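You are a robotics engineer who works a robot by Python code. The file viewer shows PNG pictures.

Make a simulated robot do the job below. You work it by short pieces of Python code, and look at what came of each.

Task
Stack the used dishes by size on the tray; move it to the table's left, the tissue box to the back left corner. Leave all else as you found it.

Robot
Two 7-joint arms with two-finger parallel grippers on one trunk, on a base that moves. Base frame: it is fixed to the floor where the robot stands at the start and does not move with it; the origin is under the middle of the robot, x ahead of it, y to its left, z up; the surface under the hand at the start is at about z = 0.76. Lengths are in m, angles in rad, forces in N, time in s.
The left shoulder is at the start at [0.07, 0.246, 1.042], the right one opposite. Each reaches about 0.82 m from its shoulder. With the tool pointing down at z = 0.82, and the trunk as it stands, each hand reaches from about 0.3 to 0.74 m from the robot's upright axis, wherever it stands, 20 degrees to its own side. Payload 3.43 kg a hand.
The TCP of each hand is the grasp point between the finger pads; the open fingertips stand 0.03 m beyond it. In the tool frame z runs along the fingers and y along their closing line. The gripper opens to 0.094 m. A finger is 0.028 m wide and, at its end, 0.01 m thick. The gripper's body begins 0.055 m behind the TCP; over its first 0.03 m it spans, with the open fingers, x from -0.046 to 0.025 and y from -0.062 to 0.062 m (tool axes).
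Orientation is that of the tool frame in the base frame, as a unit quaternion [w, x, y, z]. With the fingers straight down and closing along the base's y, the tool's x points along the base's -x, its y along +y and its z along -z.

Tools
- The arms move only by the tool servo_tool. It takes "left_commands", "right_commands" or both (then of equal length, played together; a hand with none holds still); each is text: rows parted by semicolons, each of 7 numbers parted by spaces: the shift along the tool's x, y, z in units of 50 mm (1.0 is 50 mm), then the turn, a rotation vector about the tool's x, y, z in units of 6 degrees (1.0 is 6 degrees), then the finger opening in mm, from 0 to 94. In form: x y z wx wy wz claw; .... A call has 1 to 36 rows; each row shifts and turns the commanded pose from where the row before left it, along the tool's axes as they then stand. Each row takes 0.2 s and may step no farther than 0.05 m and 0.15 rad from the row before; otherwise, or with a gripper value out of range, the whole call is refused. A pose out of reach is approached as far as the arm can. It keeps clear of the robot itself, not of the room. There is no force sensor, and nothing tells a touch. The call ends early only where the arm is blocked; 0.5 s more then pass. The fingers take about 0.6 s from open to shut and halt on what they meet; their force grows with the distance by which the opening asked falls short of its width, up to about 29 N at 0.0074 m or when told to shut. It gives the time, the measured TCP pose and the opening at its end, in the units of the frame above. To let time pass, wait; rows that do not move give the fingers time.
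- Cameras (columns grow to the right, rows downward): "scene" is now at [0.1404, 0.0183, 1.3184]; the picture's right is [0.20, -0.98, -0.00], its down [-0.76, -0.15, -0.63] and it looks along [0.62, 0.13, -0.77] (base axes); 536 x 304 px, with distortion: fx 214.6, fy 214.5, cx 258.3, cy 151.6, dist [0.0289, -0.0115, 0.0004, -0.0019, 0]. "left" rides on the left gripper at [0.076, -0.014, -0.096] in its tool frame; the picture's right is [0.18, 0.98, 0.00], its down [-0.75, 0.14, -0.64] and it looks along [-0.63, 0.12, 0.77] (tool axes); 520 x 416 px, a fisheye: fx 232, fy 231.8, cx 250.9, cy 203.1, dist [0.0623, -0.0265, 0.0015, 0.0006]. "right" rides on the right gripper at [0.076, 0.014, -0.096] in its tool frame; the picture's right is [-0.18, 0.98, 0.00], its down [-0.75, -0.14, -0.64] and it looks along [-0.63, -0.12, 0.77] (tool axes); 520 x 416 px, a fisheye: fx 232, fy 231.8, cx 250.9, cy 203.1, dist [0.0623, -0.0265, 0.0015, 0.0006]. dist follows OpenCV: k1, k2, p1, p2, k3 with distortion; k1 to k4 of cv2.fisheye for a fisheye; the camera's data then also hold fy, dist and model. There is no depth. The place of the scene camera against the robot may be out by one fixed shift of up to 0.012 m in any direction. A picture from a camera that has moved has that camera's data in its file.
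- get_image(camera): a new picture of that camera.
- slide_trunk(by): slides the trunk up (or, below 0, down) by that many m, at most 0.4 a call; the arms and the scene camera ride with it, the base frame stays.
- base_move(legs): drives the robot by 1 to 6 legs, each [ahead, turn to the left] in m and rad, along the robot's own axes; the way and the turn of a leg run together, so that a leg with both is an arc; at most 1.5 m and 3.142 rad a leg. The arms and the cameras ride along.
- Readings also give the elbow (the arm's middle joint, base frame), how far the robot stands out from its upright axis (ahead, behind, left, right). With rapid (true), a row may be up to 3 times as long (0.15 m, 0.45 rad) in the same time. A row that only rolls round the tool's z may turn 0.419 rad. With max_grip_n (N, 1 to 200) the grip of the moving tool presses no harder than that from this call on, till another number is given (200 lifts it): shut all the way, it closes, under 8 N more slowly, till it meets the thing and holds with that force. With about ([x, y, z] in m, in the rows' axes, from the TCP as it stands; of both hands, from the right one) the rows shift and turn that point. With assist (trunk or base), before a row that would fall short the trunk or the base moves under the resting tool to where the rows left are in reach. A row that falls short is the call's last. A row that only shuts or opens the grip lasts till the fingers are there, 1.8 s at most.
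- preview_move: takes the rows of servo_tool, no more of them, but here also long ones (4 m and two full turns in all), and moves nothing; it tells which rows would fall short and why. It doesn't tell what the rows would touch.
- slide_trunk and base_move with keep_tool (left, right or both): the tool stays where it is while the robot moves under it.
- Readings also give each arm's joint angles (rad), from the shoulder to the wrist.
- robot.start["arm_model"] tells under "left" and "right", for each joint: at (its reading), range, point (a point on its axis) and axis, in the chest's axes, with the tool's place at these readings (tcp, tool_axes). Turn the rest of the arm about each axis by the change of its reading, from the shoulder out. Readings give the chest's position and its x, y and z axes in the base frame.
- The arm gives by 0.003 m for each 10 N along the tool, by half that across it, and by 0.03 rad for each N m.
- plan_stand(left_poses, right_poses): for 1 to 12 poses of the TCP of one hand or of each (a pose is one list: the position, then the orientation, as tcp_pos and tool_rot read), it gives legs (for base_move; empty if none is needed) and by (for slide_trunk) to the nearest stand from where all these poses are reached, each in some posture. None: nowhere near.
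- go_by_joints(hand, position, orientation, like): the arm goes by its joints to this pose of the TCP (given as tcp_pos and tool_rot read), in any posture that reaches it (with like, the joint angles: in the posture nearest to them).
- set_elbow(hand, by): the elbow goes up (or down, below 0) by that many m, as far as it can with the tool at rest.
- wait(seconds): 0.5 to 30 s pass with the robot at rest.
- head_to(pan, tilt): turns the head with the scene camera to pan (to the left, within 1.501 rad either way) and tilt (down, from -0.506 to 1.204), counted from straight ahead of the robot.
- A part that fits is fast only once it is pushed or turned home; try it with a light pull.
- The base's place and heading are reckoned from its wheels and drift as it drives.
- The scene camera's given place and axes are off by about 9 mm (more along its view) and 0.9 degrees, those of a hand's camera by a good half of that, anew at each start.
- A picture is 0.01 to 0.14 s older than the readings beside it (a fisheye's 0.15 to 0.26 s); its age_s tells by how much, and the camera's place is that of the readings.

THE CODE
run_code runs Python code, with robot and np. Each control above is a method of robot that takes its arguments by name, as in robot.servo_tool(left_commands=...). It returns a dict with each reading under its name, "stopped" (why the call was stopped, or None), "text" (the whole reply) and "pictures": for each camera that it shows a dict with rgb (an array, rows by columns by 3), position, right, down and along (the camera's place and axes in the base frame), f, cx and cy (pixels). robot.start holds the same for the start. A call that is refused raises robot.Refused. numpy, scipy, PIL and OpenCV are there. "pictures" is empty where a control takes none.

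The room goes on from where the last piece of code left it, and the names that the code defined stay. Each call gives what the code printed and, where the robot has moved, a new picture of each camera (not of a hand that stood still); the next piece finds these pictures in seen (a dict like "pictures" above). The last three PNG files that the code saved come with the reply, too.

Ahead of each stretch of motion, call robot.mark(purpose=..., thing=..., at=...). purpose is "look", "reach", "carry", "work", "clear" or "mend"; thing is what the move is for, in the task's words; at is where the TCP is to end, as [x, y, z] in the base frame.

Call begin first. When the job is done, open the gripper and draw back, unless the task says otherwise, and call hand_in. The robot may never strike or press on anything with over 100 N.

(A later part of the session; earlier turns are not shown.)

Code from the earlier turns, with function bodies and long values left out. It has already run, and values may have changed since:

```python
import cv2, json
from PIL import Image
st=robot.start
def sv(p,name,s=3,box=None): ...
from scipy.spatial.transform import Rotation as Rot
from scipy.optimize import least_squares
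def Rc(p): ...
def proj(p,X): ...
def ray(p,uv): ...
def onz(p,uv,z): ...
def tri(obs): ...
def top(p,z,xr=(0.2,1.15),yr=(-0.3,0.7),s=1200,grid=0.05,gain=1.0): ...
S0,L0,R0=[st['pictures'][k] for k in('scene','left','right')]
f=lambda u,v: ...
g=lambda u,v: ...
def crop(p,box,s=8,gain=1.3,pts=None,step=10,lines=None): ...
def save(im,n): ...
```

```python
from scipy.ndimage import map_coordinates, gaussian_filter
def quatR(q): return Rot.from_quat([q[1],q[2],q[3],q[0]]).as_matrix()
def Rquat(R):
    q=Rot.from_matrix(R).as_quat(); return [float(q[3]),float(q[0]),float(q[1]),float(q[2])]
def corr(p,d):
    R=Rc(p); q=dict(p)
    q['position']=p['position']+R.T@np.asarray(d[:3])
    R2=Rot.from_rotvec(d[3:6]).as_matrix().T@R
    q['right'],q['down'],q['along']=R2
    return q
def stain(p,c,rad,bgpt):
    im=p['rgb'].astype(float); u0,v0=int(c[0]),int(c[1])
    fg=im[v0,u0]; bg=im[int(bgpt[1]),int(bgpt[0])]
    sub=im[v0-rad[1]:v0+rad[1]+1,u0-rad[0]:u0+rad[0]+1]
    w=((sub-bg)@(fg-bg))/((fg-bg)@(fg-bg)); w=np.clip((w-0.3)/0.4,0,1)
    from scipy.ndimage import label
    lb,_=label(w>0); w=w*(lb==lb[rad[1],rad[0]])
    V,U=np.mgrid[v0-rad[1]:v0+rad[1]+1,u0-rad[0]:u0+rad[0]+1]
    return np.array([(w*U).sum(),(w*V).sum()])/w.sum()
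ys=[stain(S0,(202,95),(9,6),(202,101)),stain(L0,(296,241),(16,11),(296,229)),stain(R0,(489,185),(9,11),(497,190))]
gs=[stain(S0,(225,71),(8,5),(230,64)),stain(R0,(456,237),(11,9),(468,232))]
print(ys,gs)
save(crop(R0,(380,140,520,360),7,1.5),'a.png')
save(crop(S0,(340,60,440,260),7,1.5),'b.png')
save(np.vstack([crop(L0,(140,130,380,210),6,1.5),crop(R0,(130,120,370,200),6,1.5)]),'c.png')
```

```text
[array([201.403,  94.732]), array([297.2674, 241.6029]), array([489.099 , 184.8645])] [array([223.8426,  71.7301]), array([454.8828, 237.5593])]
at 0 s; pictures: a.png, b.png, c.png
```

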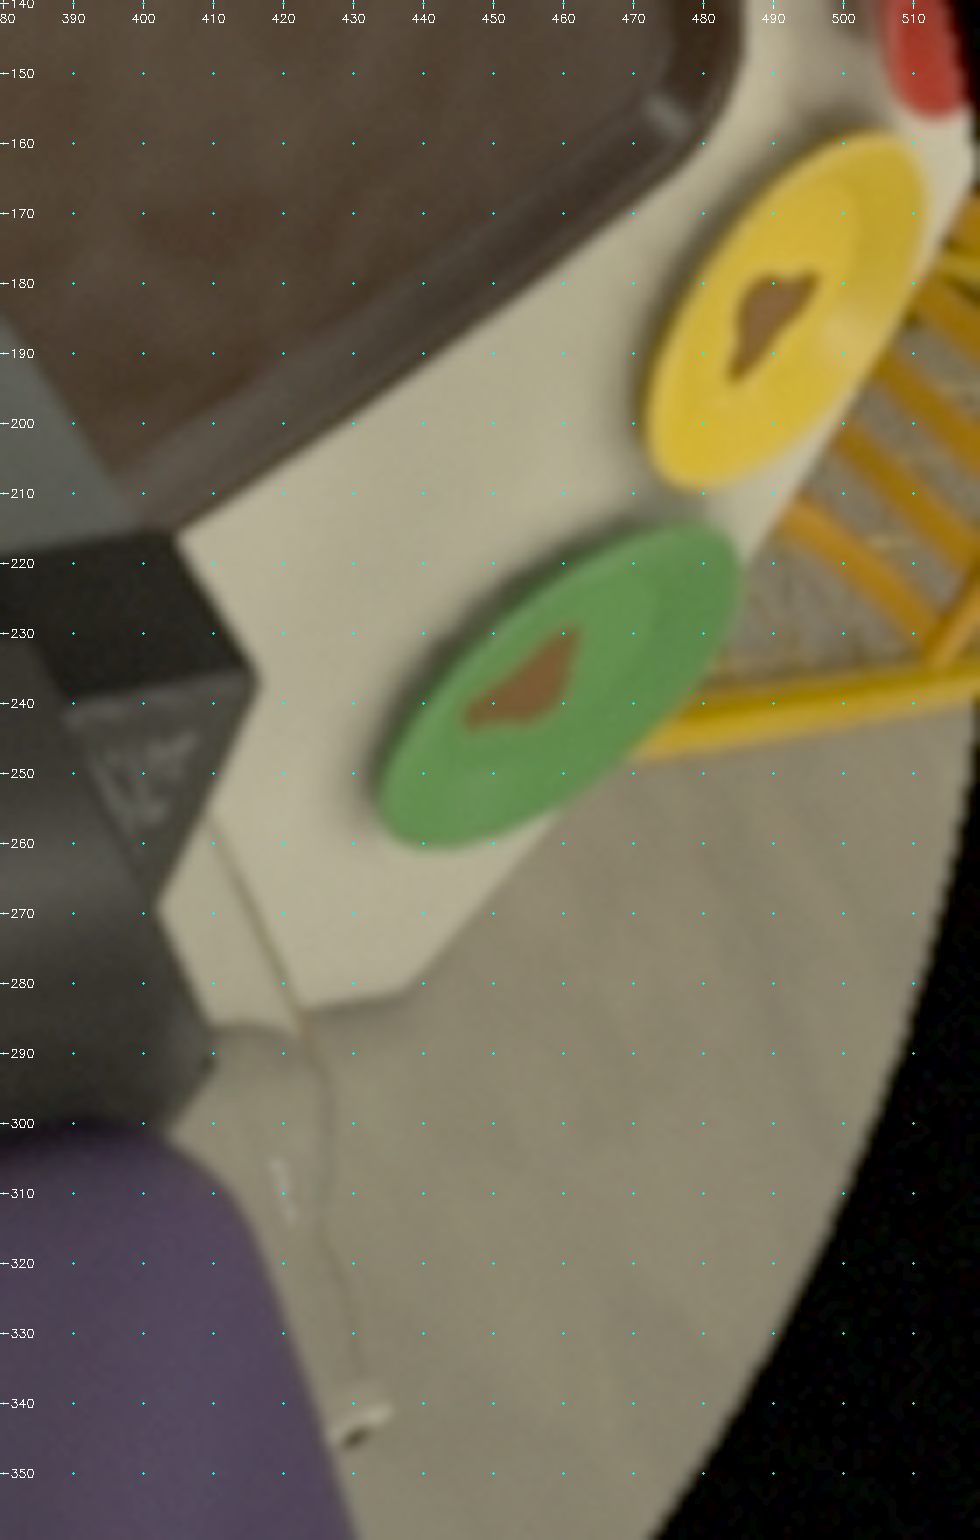

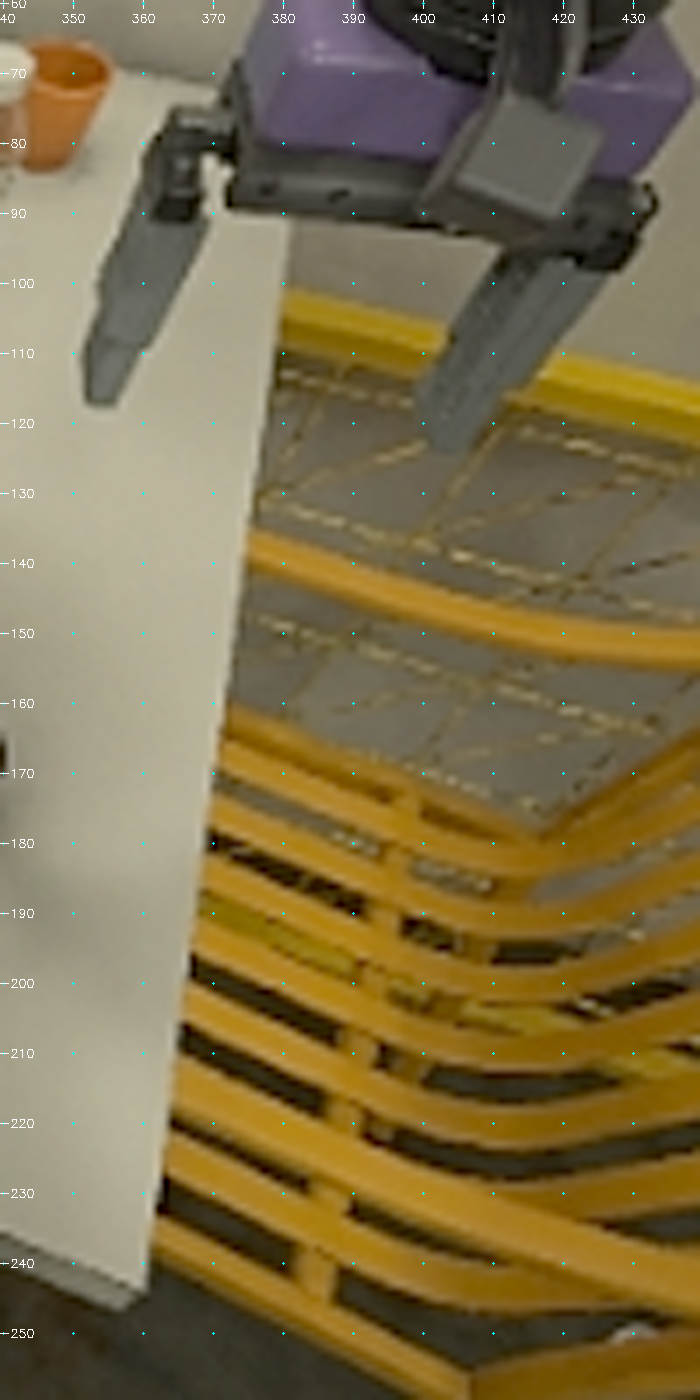

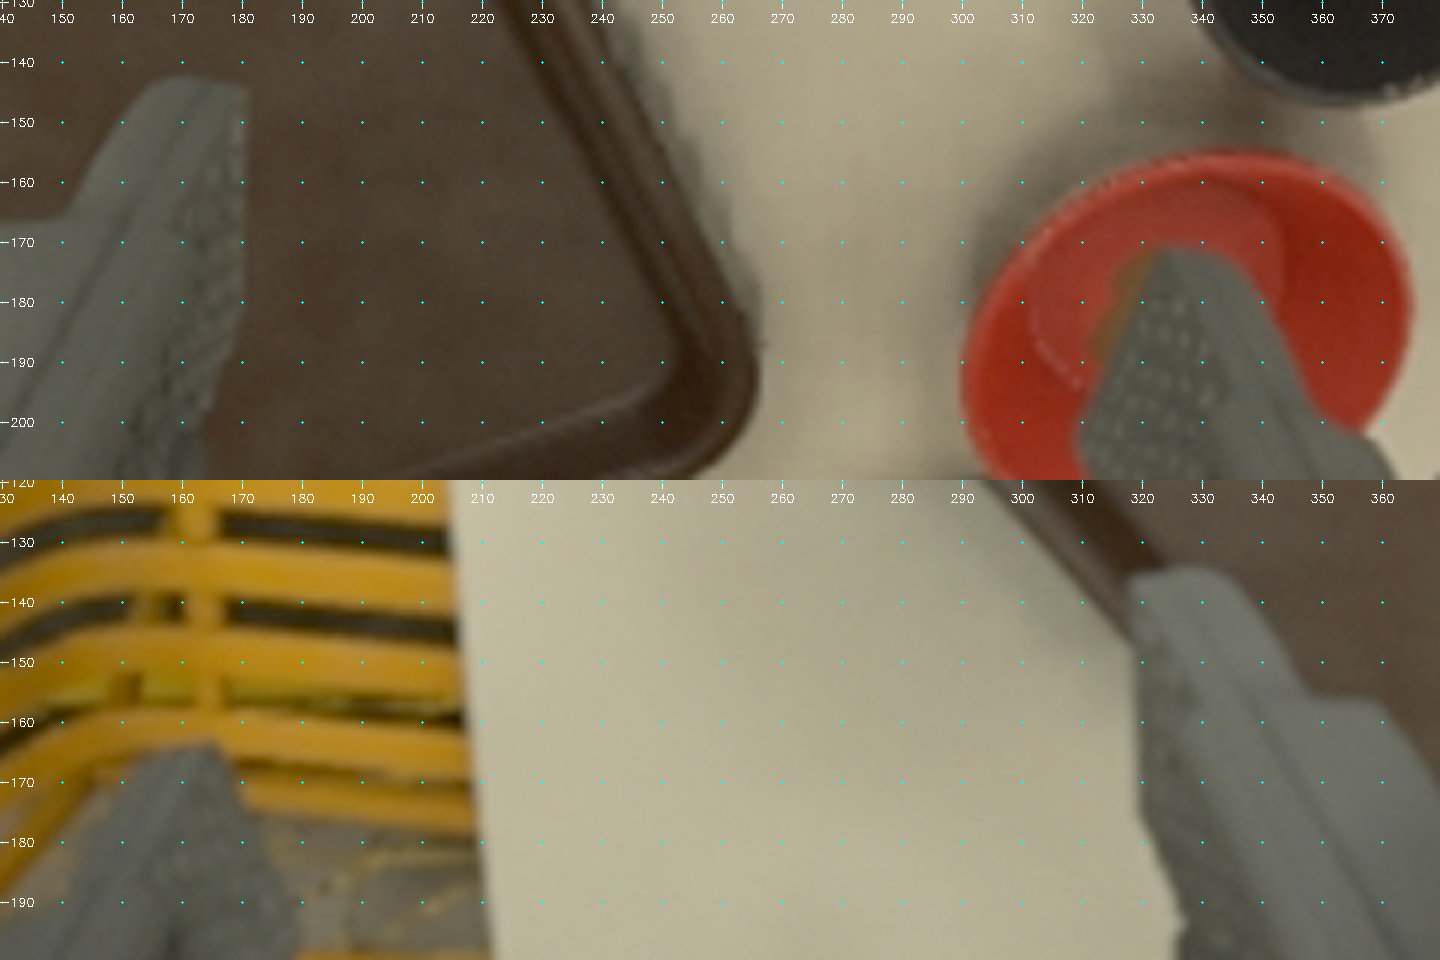

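```python
def pose(r,h): return np.array(r[h+'_tcp_pos']),quatR(r[h+'_tool_rot'])
def edgepts(p,curve,rad=3,sign=0,sig=0.6,minmag=12,chan=None):
    """curve: Nx2 image points; returns refined points along the normal"""
    im=p['rgb'].astype(float); im=np.stack([gaussian_filter(im[...,i],sig) for i in range(3)],-1)
    t=np.gradient(curve,axis=0); t/=np.linalg.norm(t,axis=1)[:,None]+1e-9; n=np.c_[-t[:,1],t[:,0]]
    s=np.arange(-rad,rad+.01,0.1); out=[]
    for c,nn in zip(curve,n):
        if not(2<c[0]<im.shape[1]-3 and 2<c[1]<im.shape[0]-3): out.append([np.nan]*2); continue
        P=c+s[:,None]*nn
        v=np.stack([map_coordinates(im[...,i],[P[:,1],P[:,0]],order=1) for i in range(3)],-1)
        v=gaussian_filter(v,(4,0),mode='nearest'); d=np.gradient(v,axis=0)*10
        if chan is not None: m=d@np.array(chan,float); m=np.abs(m) if sign==0 else sign*m
        else: m=np.linalg.norm(d,axis=1)
        i=np.argmax(m)
        out.append(P[i] if m[i]>minmag and 2<i<len(s)-3 else [np.nan]*2)
    return np.array(out)
def lineedge(p,a,b,n=12,rad=2.5):
    ra,rb=ray(p,a)[0],ray(p,b)[0]
    cur=proj(p,p['position']+np.array([ra*(1-t)+rb*t for t in np.linspace(0,1,n)]))
    e=edgepts(p,cur,rad,minmag=6); return e[~np.isnan(e[:,0])]
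E=[('scene',S0,'L',lineedge(S0,(120,143),(170,97.5))),
   ('scene',S0,'L',lineedge(S0,(216,55),(227,45),4)),
   ('scene',S0,'R',lineedge(S0,(380.5,94),(361,240),20)),
   ('scene',S0,'B',lineedge(S0,(233,44),(266,51),6)),
   ('scene',S0,'B',lineedge(S0,(358,70),(366,71.5),3)),
   ('left',L0,'L',lineedge(L0,(441,133),(380,208))),
   ('left',L0,'F',lineedge(L0,(440,124.5),(250,4),20)),
   ('right',R0,'R',lineedge(R0,(199,5),(218.5,248),20)),
   ('right',R0,'L',lineedge(R0,(458,262),(441,278),4)),
   ('left',L0,'R',lineedge(L0,(8,140),(42,255),10)),
  ]
tipsobs=[('left',L0,'left',(181,144),-1),('left',L0,'left',(333,170.5),1),('right',R0,'right',(175,163),-1),('right',R0,'right',(318.5,135.5),1)]
tipS=[('left',1,(181,104.0)),('left',-1,(219.5,110.8)),('right',1,(354,117.3)),('right',-1,(403.5,123.8))]
PT={'y':[('scene',S0,ys[0]),('left',L0,ys[1]),('right',R0,ys[2])],'g':[('scene',S0,gs[0]),('right',R0,gs[1])],
    'bt':[('scene',S0,(279.8,12.8)),('right',R0,(430.2,344.8))],'sh':[('scene',S0,(339.4,68.4)),('left',L0,g(170,820))]}
CO=[('scene',S0,'FL',(116.7,145.5)),('left',L0,'FL',(444.7,128.5)),('scene',S0,'FR',(360.5,244)),('scene',S0,'BL',(229,43.3)),('right',R0,'BL',(437.5,281))]
def tabcorn(t):
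    o=np.array([t[0],t[1],t[2]]); u=np.array([np.cos(t[3]),np.sin(t[3]),0]); v=np.array([-u[1],u[0],0])
    return dict(FL=o,FR=o-v*t[5],BL=o+u*t[4],BR=o+u*t[4]-v*t[5])
EN=dict(L=('FL','BL'),R=('FR','BR'),F=('FL','FR'),B=('BL','BR'))
def lineres(p,A,B,uv):
    n=np.cross(A-p['position'],B-p['position']); n/=np.linalg.norm(n); return ray(p,uv)@n*p['f']
def unpack(x): return dict(scene=x[0:6],left=x[6:12],right=x[12:18]),x[18:24],x[24:26],x[26:].reshape(-1,3)
def res(x,verbose=False):
    D,t,tp,P=unpack(x); C=tabcorn(t); r=[]
    for c,p,e,uv in E: r.append(lineres(corr(p,D[c]),C[EN[e][0]],C[EN[e][1]],uv)/0.8)
    for c,p,k,uv in CO: r.append((proj(corr(p,D[c]),C[k])-uv)/0.5)
    for (k,o),X in zip(PT.items(),P):
        for c,p,uv in o: r.append((proj(corr(p,D[c]),X)-uv)/(0.3 if k in 'yg' else 0.8))
    for c,p,h,uv,s in tipsobs:
        T,R=pose(st,h); r.append((proj(corr(p,D[c]),T+R@[tp[0],s*0.047,tp[1]])-uv)/1.0)
    for h,s,uv in tipS:
        T,R=pose(st,h); r.append((proj(corr(S0,D['scene']),T+R@[0,s*0.051,0.03])-uv)/0.9)
    r.append(D['scene']/np.r_[.006,.006,.008,[.012]*3]); r.append(D['left']/np.r_[[.003]*3,[.007]*3]); r.append(D['right']/np.r_[[.003]*3,[.007]*3])
    r.append((tp-[0.006,0.03])/[.003,.001]); r.append([(t[2]-0.76)/0.006])
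    r.append([(P[0,2]-t[2]-0.007)/0.003,(P[1,2]-t[2]-0.007)/0.003])
    if verbose:
        for q in r: print(np.round(q,1))
    return np.concatenate(r)
x0=np.r_[np.zeros(18),0.49,0.585,0.76,-0.21,0.8,0.8,0.006,0.03,0.81,0.4,0.765,1.0,0.36,0.765,0.98,0.11,1.03,0.9,-0.12,0.89]
sol=least_squares(res,x0,loss='soft_l1',x_scale=0.01); res(sol.x,True)
D,tb,tp,P=unpack(sol.x); print(D,tb,tp,P,tabcorn(tb),sep='\n')
print(np.sqrt(np.diag(np.linalg.inv(sol.jac.T@sol.jac))))
```

```text
[-0.3 -0.4  0.1 -0.2 -0.1 -0.2 -0.2 -0.1 -0.1  0.1 -0.1 -0. ]
[0.1 0.2 0.2 0.2]
[-0.2 -0.1 -0.1 -0.1 -0.  -0.  -0.1  0.   0.2  0.1 -0.4 -0.4 -0.1 -0.4 -0.4 -0.4 -0.3 -0.3 -0.4 -0.4]
[ 0.2  0.  -0.3  0.1 -0.2 -0.2]
[-0.6 -0.7 -0.8]
[ 0.4  0.1  0.1  0.   0.5  0.1  0.1  0.1  0.3 -0.   0.1  0. ]
[ 0.   0.2  0.   0.2  0.   0.2  0.  -0.1  0.2 -0.  -0.1  0.1  0.2  0.2 -0.1 -0.2 -0.2  0.1 -0.2 -0. ]
[ 0.1  0.1  0.2  0.1 -0.3  0.1  0.2  0.1  0.1 -0.   0.1  0.  -0.1  0.2  0.5 -0.   0.3 -0.1  0.1 -0. ]
[-1.3 -0.4  0.2  0.2]
[-1.2 -0.7 -0.4 -0.   0.3  0.2  0.2  0.4  0.7]
[-0.2  0.2]
[-0.3 -0.5]
[-0.2  0.1]
[-0.6 -0.5]
[-0.7  0.3]
[-0.5  0.1]
[-0.2  0. ]
[-0.1  0. ]
[ 0.6 -1. ]
[ 0.3 -0.4]
[-0.  0.]
[-0.  0.]
[0.1 0.8]
[-0.   0.5]
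[0.5 0.1]
[-0.7 -0.6]
[-1.8 -0.4]
[0.3 1.5]
[ 0.8 -0.4]
[-0.4 -2.1]
[-0.8  0.2]
[-3.9 -0.2]
[ 0.8  0.2 -1.4 -1.8 -0.2  0.1]
[-1.2  0.1  2.3 -1.  -0.7 -0.7]
[ 1.9  3.1  0.6  2.2 -0.5  0.8]
[ 0.2 -0.1]
[0.2]
[ 0.3 -1.5]
{'scene': array([ 0.0046,  0.0015, -0.0112, -0.0219, -0.0022,  0.0008]), 'left': array([-0.0036,  0.0003,  0.007 , -0.0067, -0.0051, -0.0051]), 'right': array([ 0.0058,  0.0094,  0.0017,  0.0155, -0.0033,  0.0055])}
[ 0.4963  0.576   0.7613 -0.2084  0.7943  0.7983]
[0.0065 0.0299]
[[ 0.8059  0.3919  0.7692]
 [ 0.9989  0.3538  0.7638]
 [ 0.9678  0.1074  1.0332]
 [ 0.9189 -0.136   0.8807]]
{'FL': array([0.4963, 0.576 , 0.7613]), 'FR': array([ 0.3312, -0.205 ,  0.7613]), 'BL': array([1.2735, 0.4116, 0.7613]), 'BR': array([ 1.1083, -0.3694,  0.7613])}
[0.0033 0.002  0.0025 0.0028 0.0043 0.0034 0.0008 0.0017 0.002  0.0044 0.0035 0.004  0.001  0.0019 0.0022 0.0057 0.0043 0.0039 0.0029 0.0039 0.0029
 0.0039 0.0059 0.0049 0.0019 0.0009 0.0043 0.0022 0.0031 0.0066 0.0043 0.0039 0.0084 0.0039 0.0029 0.007  0.0043 0.0042]
at 0 s; pictures: none, as the robot has not moved
```

```python
Sc,Lc,Rcam=corr(S0,D['scene']),corr(L0,D['left']),corr(R0,D['right'])
def circ(c,n=72,a0=0,a1=360):
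    a=np.radians(np.linspace(a0,a1,n)); return np.c_[c[0]+c[3]*np.cos(a),c[1]+c[3]*np.sin(a),np.full(n,c[2])]
def circres(c,p,uv):
    X=onz(p,uv,c[2]); d=X[:,:2]-c[:2]; rr=np.linalg.norm(d,axis=1)
    Y=X.copy(); Y[:,:2]=c[:2]+d/rr[:,None]*c[3]
    tg=np.c_[-d[:,1],d[:,0],np.zeros(len(d))]/rr[:,None]
    a=proj(p,Y); t=proj(p,Y+tg*1e-3)-a; t/=np.linalg.norm(t,axis=1)[:,None]
    e=uv-a; return e[:,0]*t[:,1]-e[:,1]*t[:,0]
def fitcirc(c0,views,rads=(4,2.5,2),chan=None,zp=None,minmag=10):
    c=np.array(c0,float)
    for rad in rads:
        ob=[]
        for p,arcs in views:
            for a0,a1 in arcs:
                e=edgepts(p,proj(p,circ(c,max(3,int((a1-a0)/6)),a0,a1)),rad,chan=chan,minmag=minmag); e=e[~np.isnan(e[:,0])]
                if len(e): ob.append((p,e))
        fn=lambda c:np.concatenate([circres(c,p,e) for p,e in ob]+([[(c[2]-zp[0])/zp[1]*0.3]] if zp else []))
        s=least_squares(fn,c,loss='cauchy',f_scale=0.5,x_scale=0.01); c=s.x
    return c,np.median(np.abs(s.fun)),ob
def manual(c0,ob):
    s=least_squares(lambda c:np.concatenate([circres(c,p,np.array(e,float)) for p,e in ob]),c0,x_scale=0.01); return s.x,np.abs(s.fun).max()
cg=manual([1,.38,.78,.1],[(Sc,[(215,58.5),(223,57),(232,58),(240,62),(243,68),(240,74),(232,79),(224,80.8)]),(Rcam,[(433.5,255),(443,261),(460,255.5),(475,242.5),(485.5,224),(478,214),(460,220),(445,234)])])
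cy=manual([.8,.39,.78,.08],[(Sc,[(186,86),(193,83),(203,82),(210,82.5),(213,101.5),(205,105),(197,106),(186,103.5)]),(Lc,[(260.3,244),(265,231),(280,220),(302,215.5),(320,218),(270,261),(291,266.5),(310,263.5),(325,255)]),(Rcam,[(471.5,200),(478,209.5),(490,204.5),(505,187),(512,168),(504,158.3),(490,165),(478,180)])])
cr=manual([.64,.4,.8,.06],[(Sc,[(161.6,118),(166,110),(175,105),(184,103.5),(193,106),(198,113),(194,121.5),(185,127.3),(176,128.5),(166,125)]),(Lc,[(299.6,192),(305,176),(320,162),(345,154.5),(365,161),(375.2,181),(369,198.5),(310,213)])])
ck=manual([.51,.4,.82,.045],[(Sc,[(149.6,143),(154,135.5),(162,131),(170,129.8),(177,132),(180.5,138),(177,145),(170,150),(161,151.5),(153,149)]),(Lc,[(335.7,116),(341,97),(355,85),(373,80.2),(391,88),(400.3,109),(395,129),(380,143),(363,147.3),(345,140)])])
print(cg,cy,cr,ck,sep='\n')
cg2=fitcirc(cg[0],[(Sc,[(-180,15)]),(Rcam,[(0,360)])],(2,2),chan=(1,-1,0),minmag=3)
cy2=fitcirc(cy[0],[(Sc,[(150,250),(-10,60)]),(Lc,[(-180,40)]),(Rcam,[(0,360)])],(2,2),chan=(.5,.5,-1),minmag=5)
print(cg2[:2],cy2[:2])
# floors
print('cup floor',manual([.51,.4,.767,.03],[(Lc,[(375,104),(371,93),(361,88),(370,117),(358,123.5),(347,120.5)]),(Sc,[(161,149),(164,144),(170,142),(175,143)])]))
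print('red floor',manual([.64,.4,.767,.04],[(Lc,[(311,180),(319,194),(318,168),(340,159.5),(350,164),(353.7,175)]),(Sc,[(172,124),(175,118),(183,115),(190,116),(193,119)])]))
X=onz(Lc,[(277,238),(285,228),(300,223),(315,226),(322,235),(318,246),(300,253),(282,250)],0.768); print('yellow floor r',np.linalg.norm(X[:,:2]-cy[0][:2],axis=1))
X=onz(Rcam,[(473,224),(470,235),(462,244),(450,249)],0.768); print('green floor r',np.linalg.norm(X[:,:2]-cg[0][:2],axis=1))
ls=lambda p:[proj(p,circ(c[0])) for c in(cg,cy,cr,ck)]
save(crop(Sc,(140,45,260,165),10,lines=ls(Sc)),'a.png')
save(crop(Sc,(205,85,350,215),10,2.0),'b.png')
save(crop(Rcam,(250,0,420,150),9,2.0),'c.png')
```

```text
(array([0.9937, 0.3648, 0.7801, 0.1013]), np.float64(1.0688524902197596))
(array([0.7988, 0.3907, 0.7811, 0.0795]), np.float64(0.7990699639412862))
(array([0.6431, 0.4033, 0.7983, 0.0629]), np.float64(0.6371916341432988))
(array([0.5152, 0.3915, 0.81  , 0.0459]), np.float64(0.8658779359274795))
(array([0.9931, 0.3638, 0.7805, 0.0992]), np.float64(0.2733322128551046)) (array([0.7968, 0.3903, 0.7834, 0.0782]), np.float64(0.19810645105130525))
cup floor (array([0.5153, 0.3923, 0.7706, 0.0266]), np.float64(0.3693373314531706))
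red floor (array([0.644 , 0.4038, 0.7663, 0.0377]), np.float64(0.6635246955282768))
yellow floor r [0.0437 0.0448 0.047  0.0484 0.0511 0.0546 0.0497 0.0469]
green floor r [0.0587 0.0588 0.0629 0.056 ]
at 0 s; pictures: a.png, b.png, c.png
```

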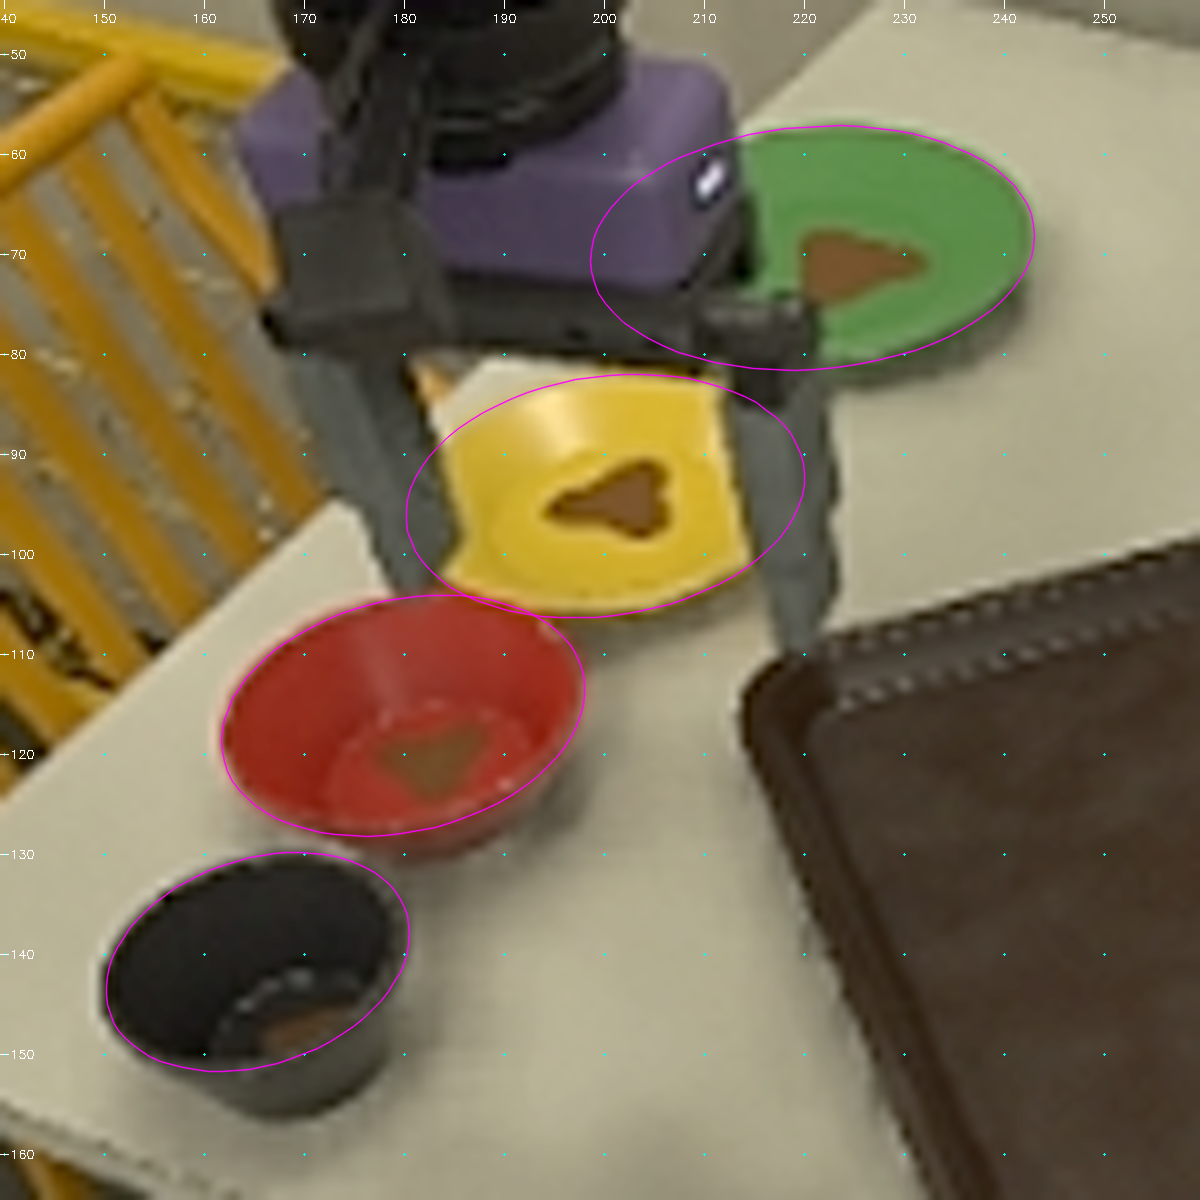

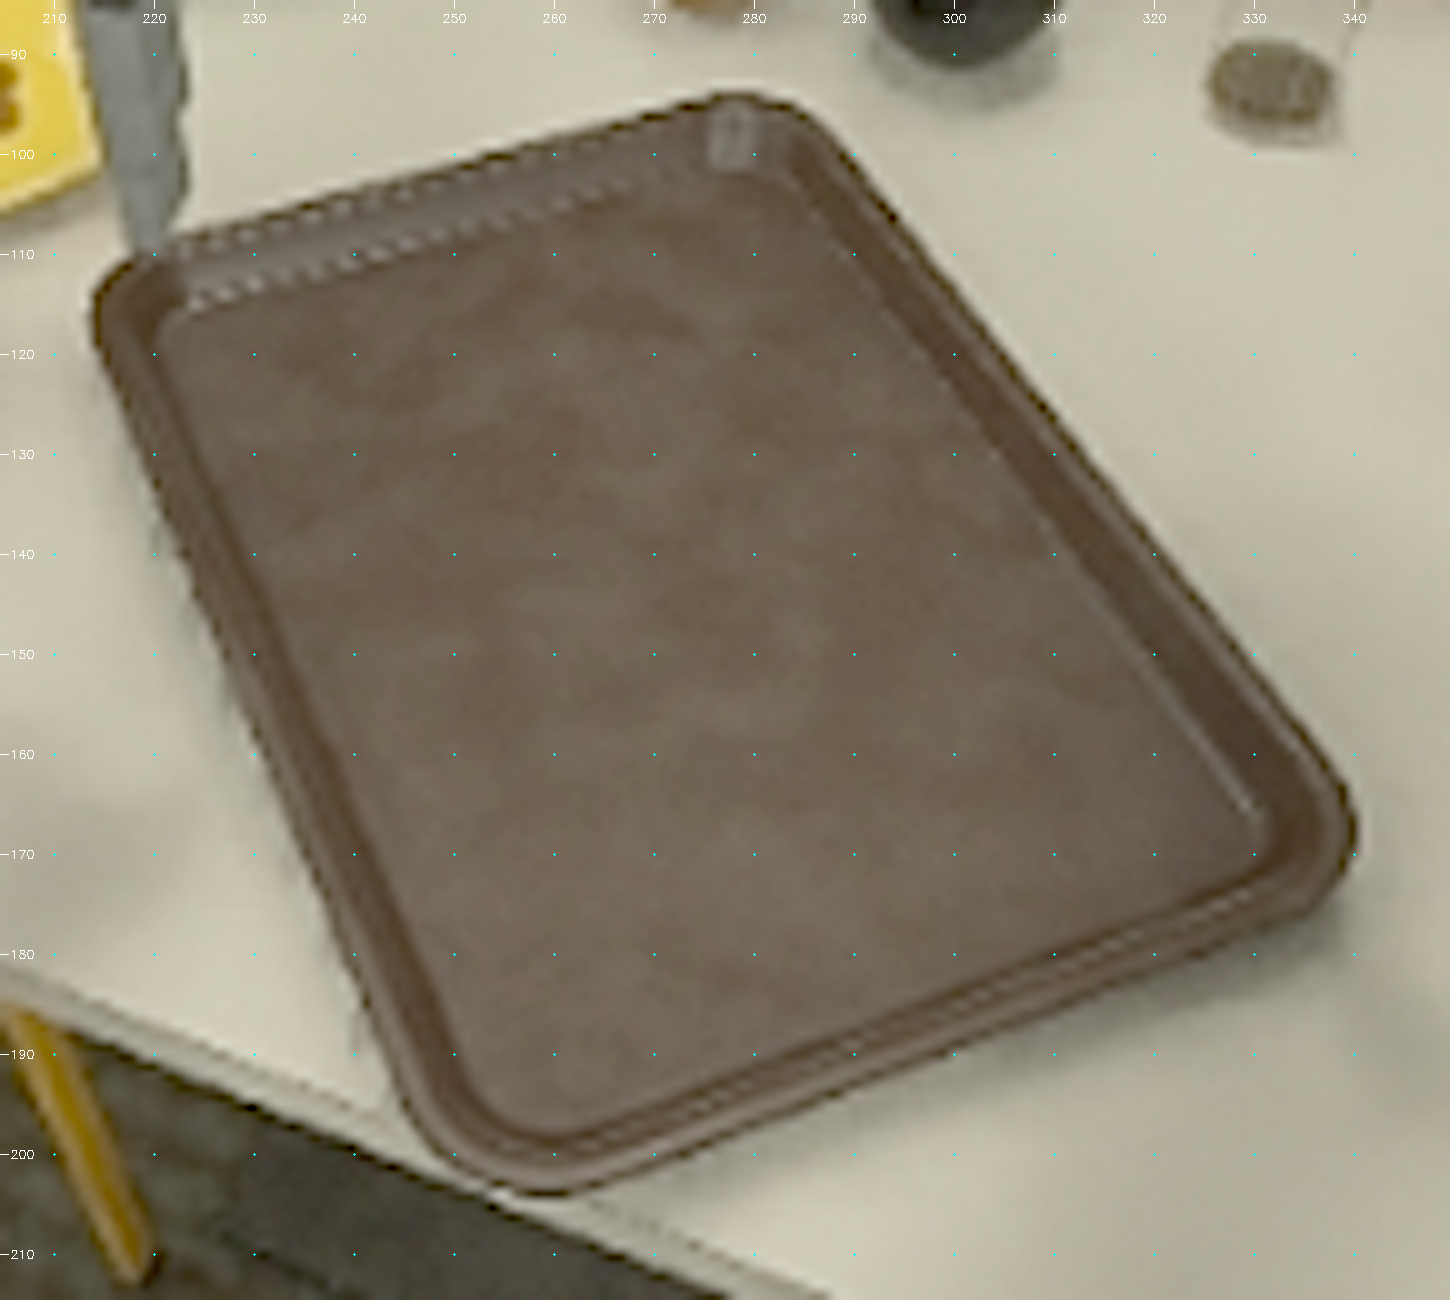

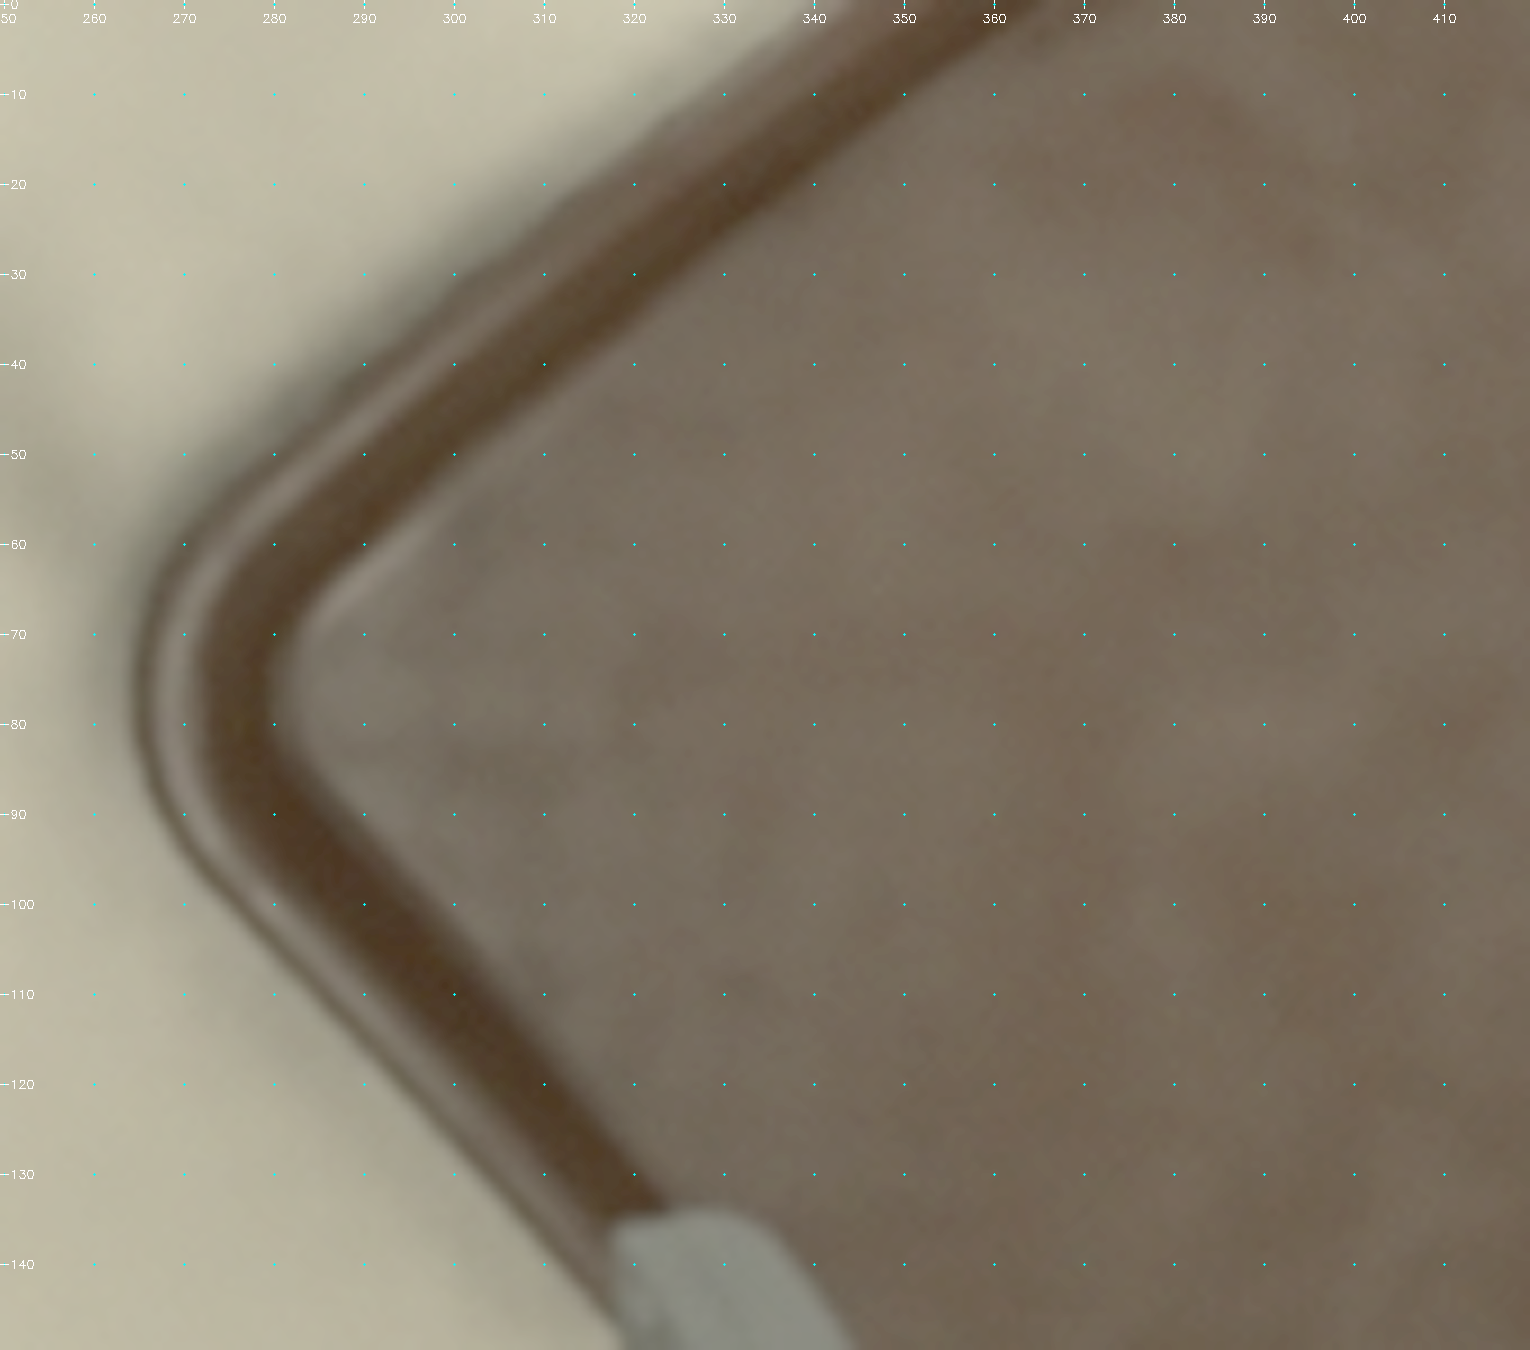

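```python
def rrect(t,ds=0.01):
    cx,cy_,z,yaw,a,b,r=t; pts=[]
    for k,(sx,sy) in enumerate([(1,1),(-1,1),(-1,-1),(1,-1)]):
        for th in np.linspace(k*np.pi/2,(k+1)*np.pi/2,7): pts.append([sx*(a-r)+r*np.cos(th),sy*(b-r)+r*np.sin(th)])
    pts=np.array(pts+[pts[0]]); s=np.r_[0,np.cumsum(np.linalg.norm(np.diff(pts,axis=0),axis=1))]
    q=np.arange(0,s[-1],ds); P=np.c_[np.interp(q,s,pts[:,0]),np.interp(q,s,pts[:,1])]
    c,sn=np.cos(yaw),np.sin(yaw)
    return np.c_[cx+P[:,0]*c-P[:,1]*sn,cy_+P[:,0]*sn+P[:,1]*c,np.full(len(P),z)]
def rrsdf(t,X):
    c,sn=np.cos(t[3]),np.sin(t[3]); d=X[:,:2]-t[:2]
    q=np.abs(np.c_[d[:,0]*c+d[:,1]*sn,-d[:,0]*sn+d[:,1]*c])-[t[4]-t[6],t[5]-t[6]]
    return np.linalg.norm(np.maximum(q,0),axis=1)+np.minimum(q.max(1),0)-t[6]
def fitrr(t0,views,rads=(6,3,2),free=range(7),sign=-1,minmag=8):
    t=np.array(t0,float); free=list(free)
    for rad in rads:
        ob=[]
        for p in views:
            e=edgepts(p,proj(p,rrect(t)),rad,chan=(.33,.33,.33),sign=0,minmag=minmag); e=e[~np.isnan(e[:,0])]
            if len(e): ob.append((p,e))
        def fn(x):
            tt=t.copy(); tt[free]=x
            return np.concatenate([rrsdf(tt,onz(p,e,tt[2])) for p,e in ob])*1000
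        s=least_squares(fn,t[free],loss='cauchy',f_scale=1.0,x_scale=0.01); t[free]=s.x
    return t,np.median(np.abs(s.fun)),ob
tr=fitrr([0.61,0.075,0.785,np.radians(35),0.21,0.15,0.035],[Sc,Lc,Rcam],(8,5,3,2))
print(tr[:2],np.degrees(tr[0][3])); TR=tr[0]
for p,pts in((Sc,[(240,109.8),(260,104.8),(300,125),(320,152),(300,181.3),(280,189.5),(230,140),(240,165)]),(Rcam,[(330,25),(300,50),(300,103),(315,122)]),(Lc,[(240,160),(225,203)])):
    print('floor edge inset',rrsdf(TR,onz(p,pts,0.765)))
for p,pts in((Sc,[(300,186.3),(280,194.5),(300,116.5)]),(Rcam,[(320,22),(300,38),(290,110),(300,121)])):
    print('lip inner inset',rrsdf(TR,onz(p,pts,TR[2])))
def totab(X):
    X=np.atleast_2d(X); u=np.array([np.cos(tb[3]),np.sin(tb[3])]); v=np.array([-u[1],u[0]]); d=X[:,:2]-tb[:2]
    return np.c_[d@u,d@v]
print('box bottom',onz(Sc,[(284,71.5),(320,82),(323.5,80.5),(329,71)],0.761),totab(onz(Sc,[(284,71.5),(320,82),(323.5,80.5),(329,71)],0.761)))
for z in(0.83,0.84,0.85,0.86):
    X=onz(Sc,[(284,52.8),(325,64),(333,53),(293.5,44.5)],z); print(z,totab(X).ravel())
print('vase',onz(Sc,[(301,81)],0.80),'bottle',onz(Sc,[(275.7,81.5)],0.762),'shaker',onz(Sc,[(331.5,95)],0.762),'cup',onz(Sc,[(345,81)],0.762))
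save(crop(Sc,(205,85,350,215),8,2.0,lines=[proj(Sc,rrect(TR))]),'a.png')
save(crop(Lc,(0,0,300,260),5,2.0,lines=[proj(Lc,rrect(TR))]),'b.png')
save(crop(Sc,(0,100,536,304),3,2.2,step=50),'c.png')
```

```text
(array([0.6127, 0.0698, 0.7845, 0.59  , 0.2101, 0.153 , 0.0447]), np.float64(0.8011517907884486)) 33.80548275330207
floor edge inset [-0.0141 -0.0162 -0.0181 -0.0184 -0.0346 -0.0326 -0.0279 -0.0253]
floor edge inset [-0.021  -0.0215 -0.0232 -0.0215]
floor edge inset [-0.0228 -0.0199]
lip inner inset [-0.0115 -0.0099 -0.0089]
lip inner inset [-0.0068 -0.0065 -0.0065 -0.0065]
box bottom [[ 1.059   0.0793  0.761 ]
 [ 1.0071 -0.0887  0.761 ]
 [ 1.0216 -0.1037  0.761 ]
 [ 1.1039 -0.1275  0.761 ]] [[ 0.6533 -0.3695]
 [ 0.6372 -0.5446]
 [ 0.6546 -0.5563]
 [ 0.74   -0.5625]]
0.83 [ 0.6878 -0.3507  0.6671 -0.5432  0.7725 -0.5556  0.779  -0.3665]
0.84 [ 0.6691 -0.3562  0.6488 -0.5449  0.7522 -0.557   0.7585 -0.3718]
0.85 [ 0.6504 -0.3618  0.6306 -0.5465  0.7318 -0.5585  0.738  -0.377 ]
0.86 [ 0.6318 -0.3674  0.6123 -0.5482  0.7114 -0.5599  0.7175 -0.3823]
vase [[ 0.9387 -0.004   0.8   ]] bottle [[0.971  0.1053 0.762 ]] shaker [[ 0.9213 -0.1382  0.762 ]] cup [[ 1.0344 -0.1972  0.762 ]]
at 0 s; pictures: a.png, b.png, c.png
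```

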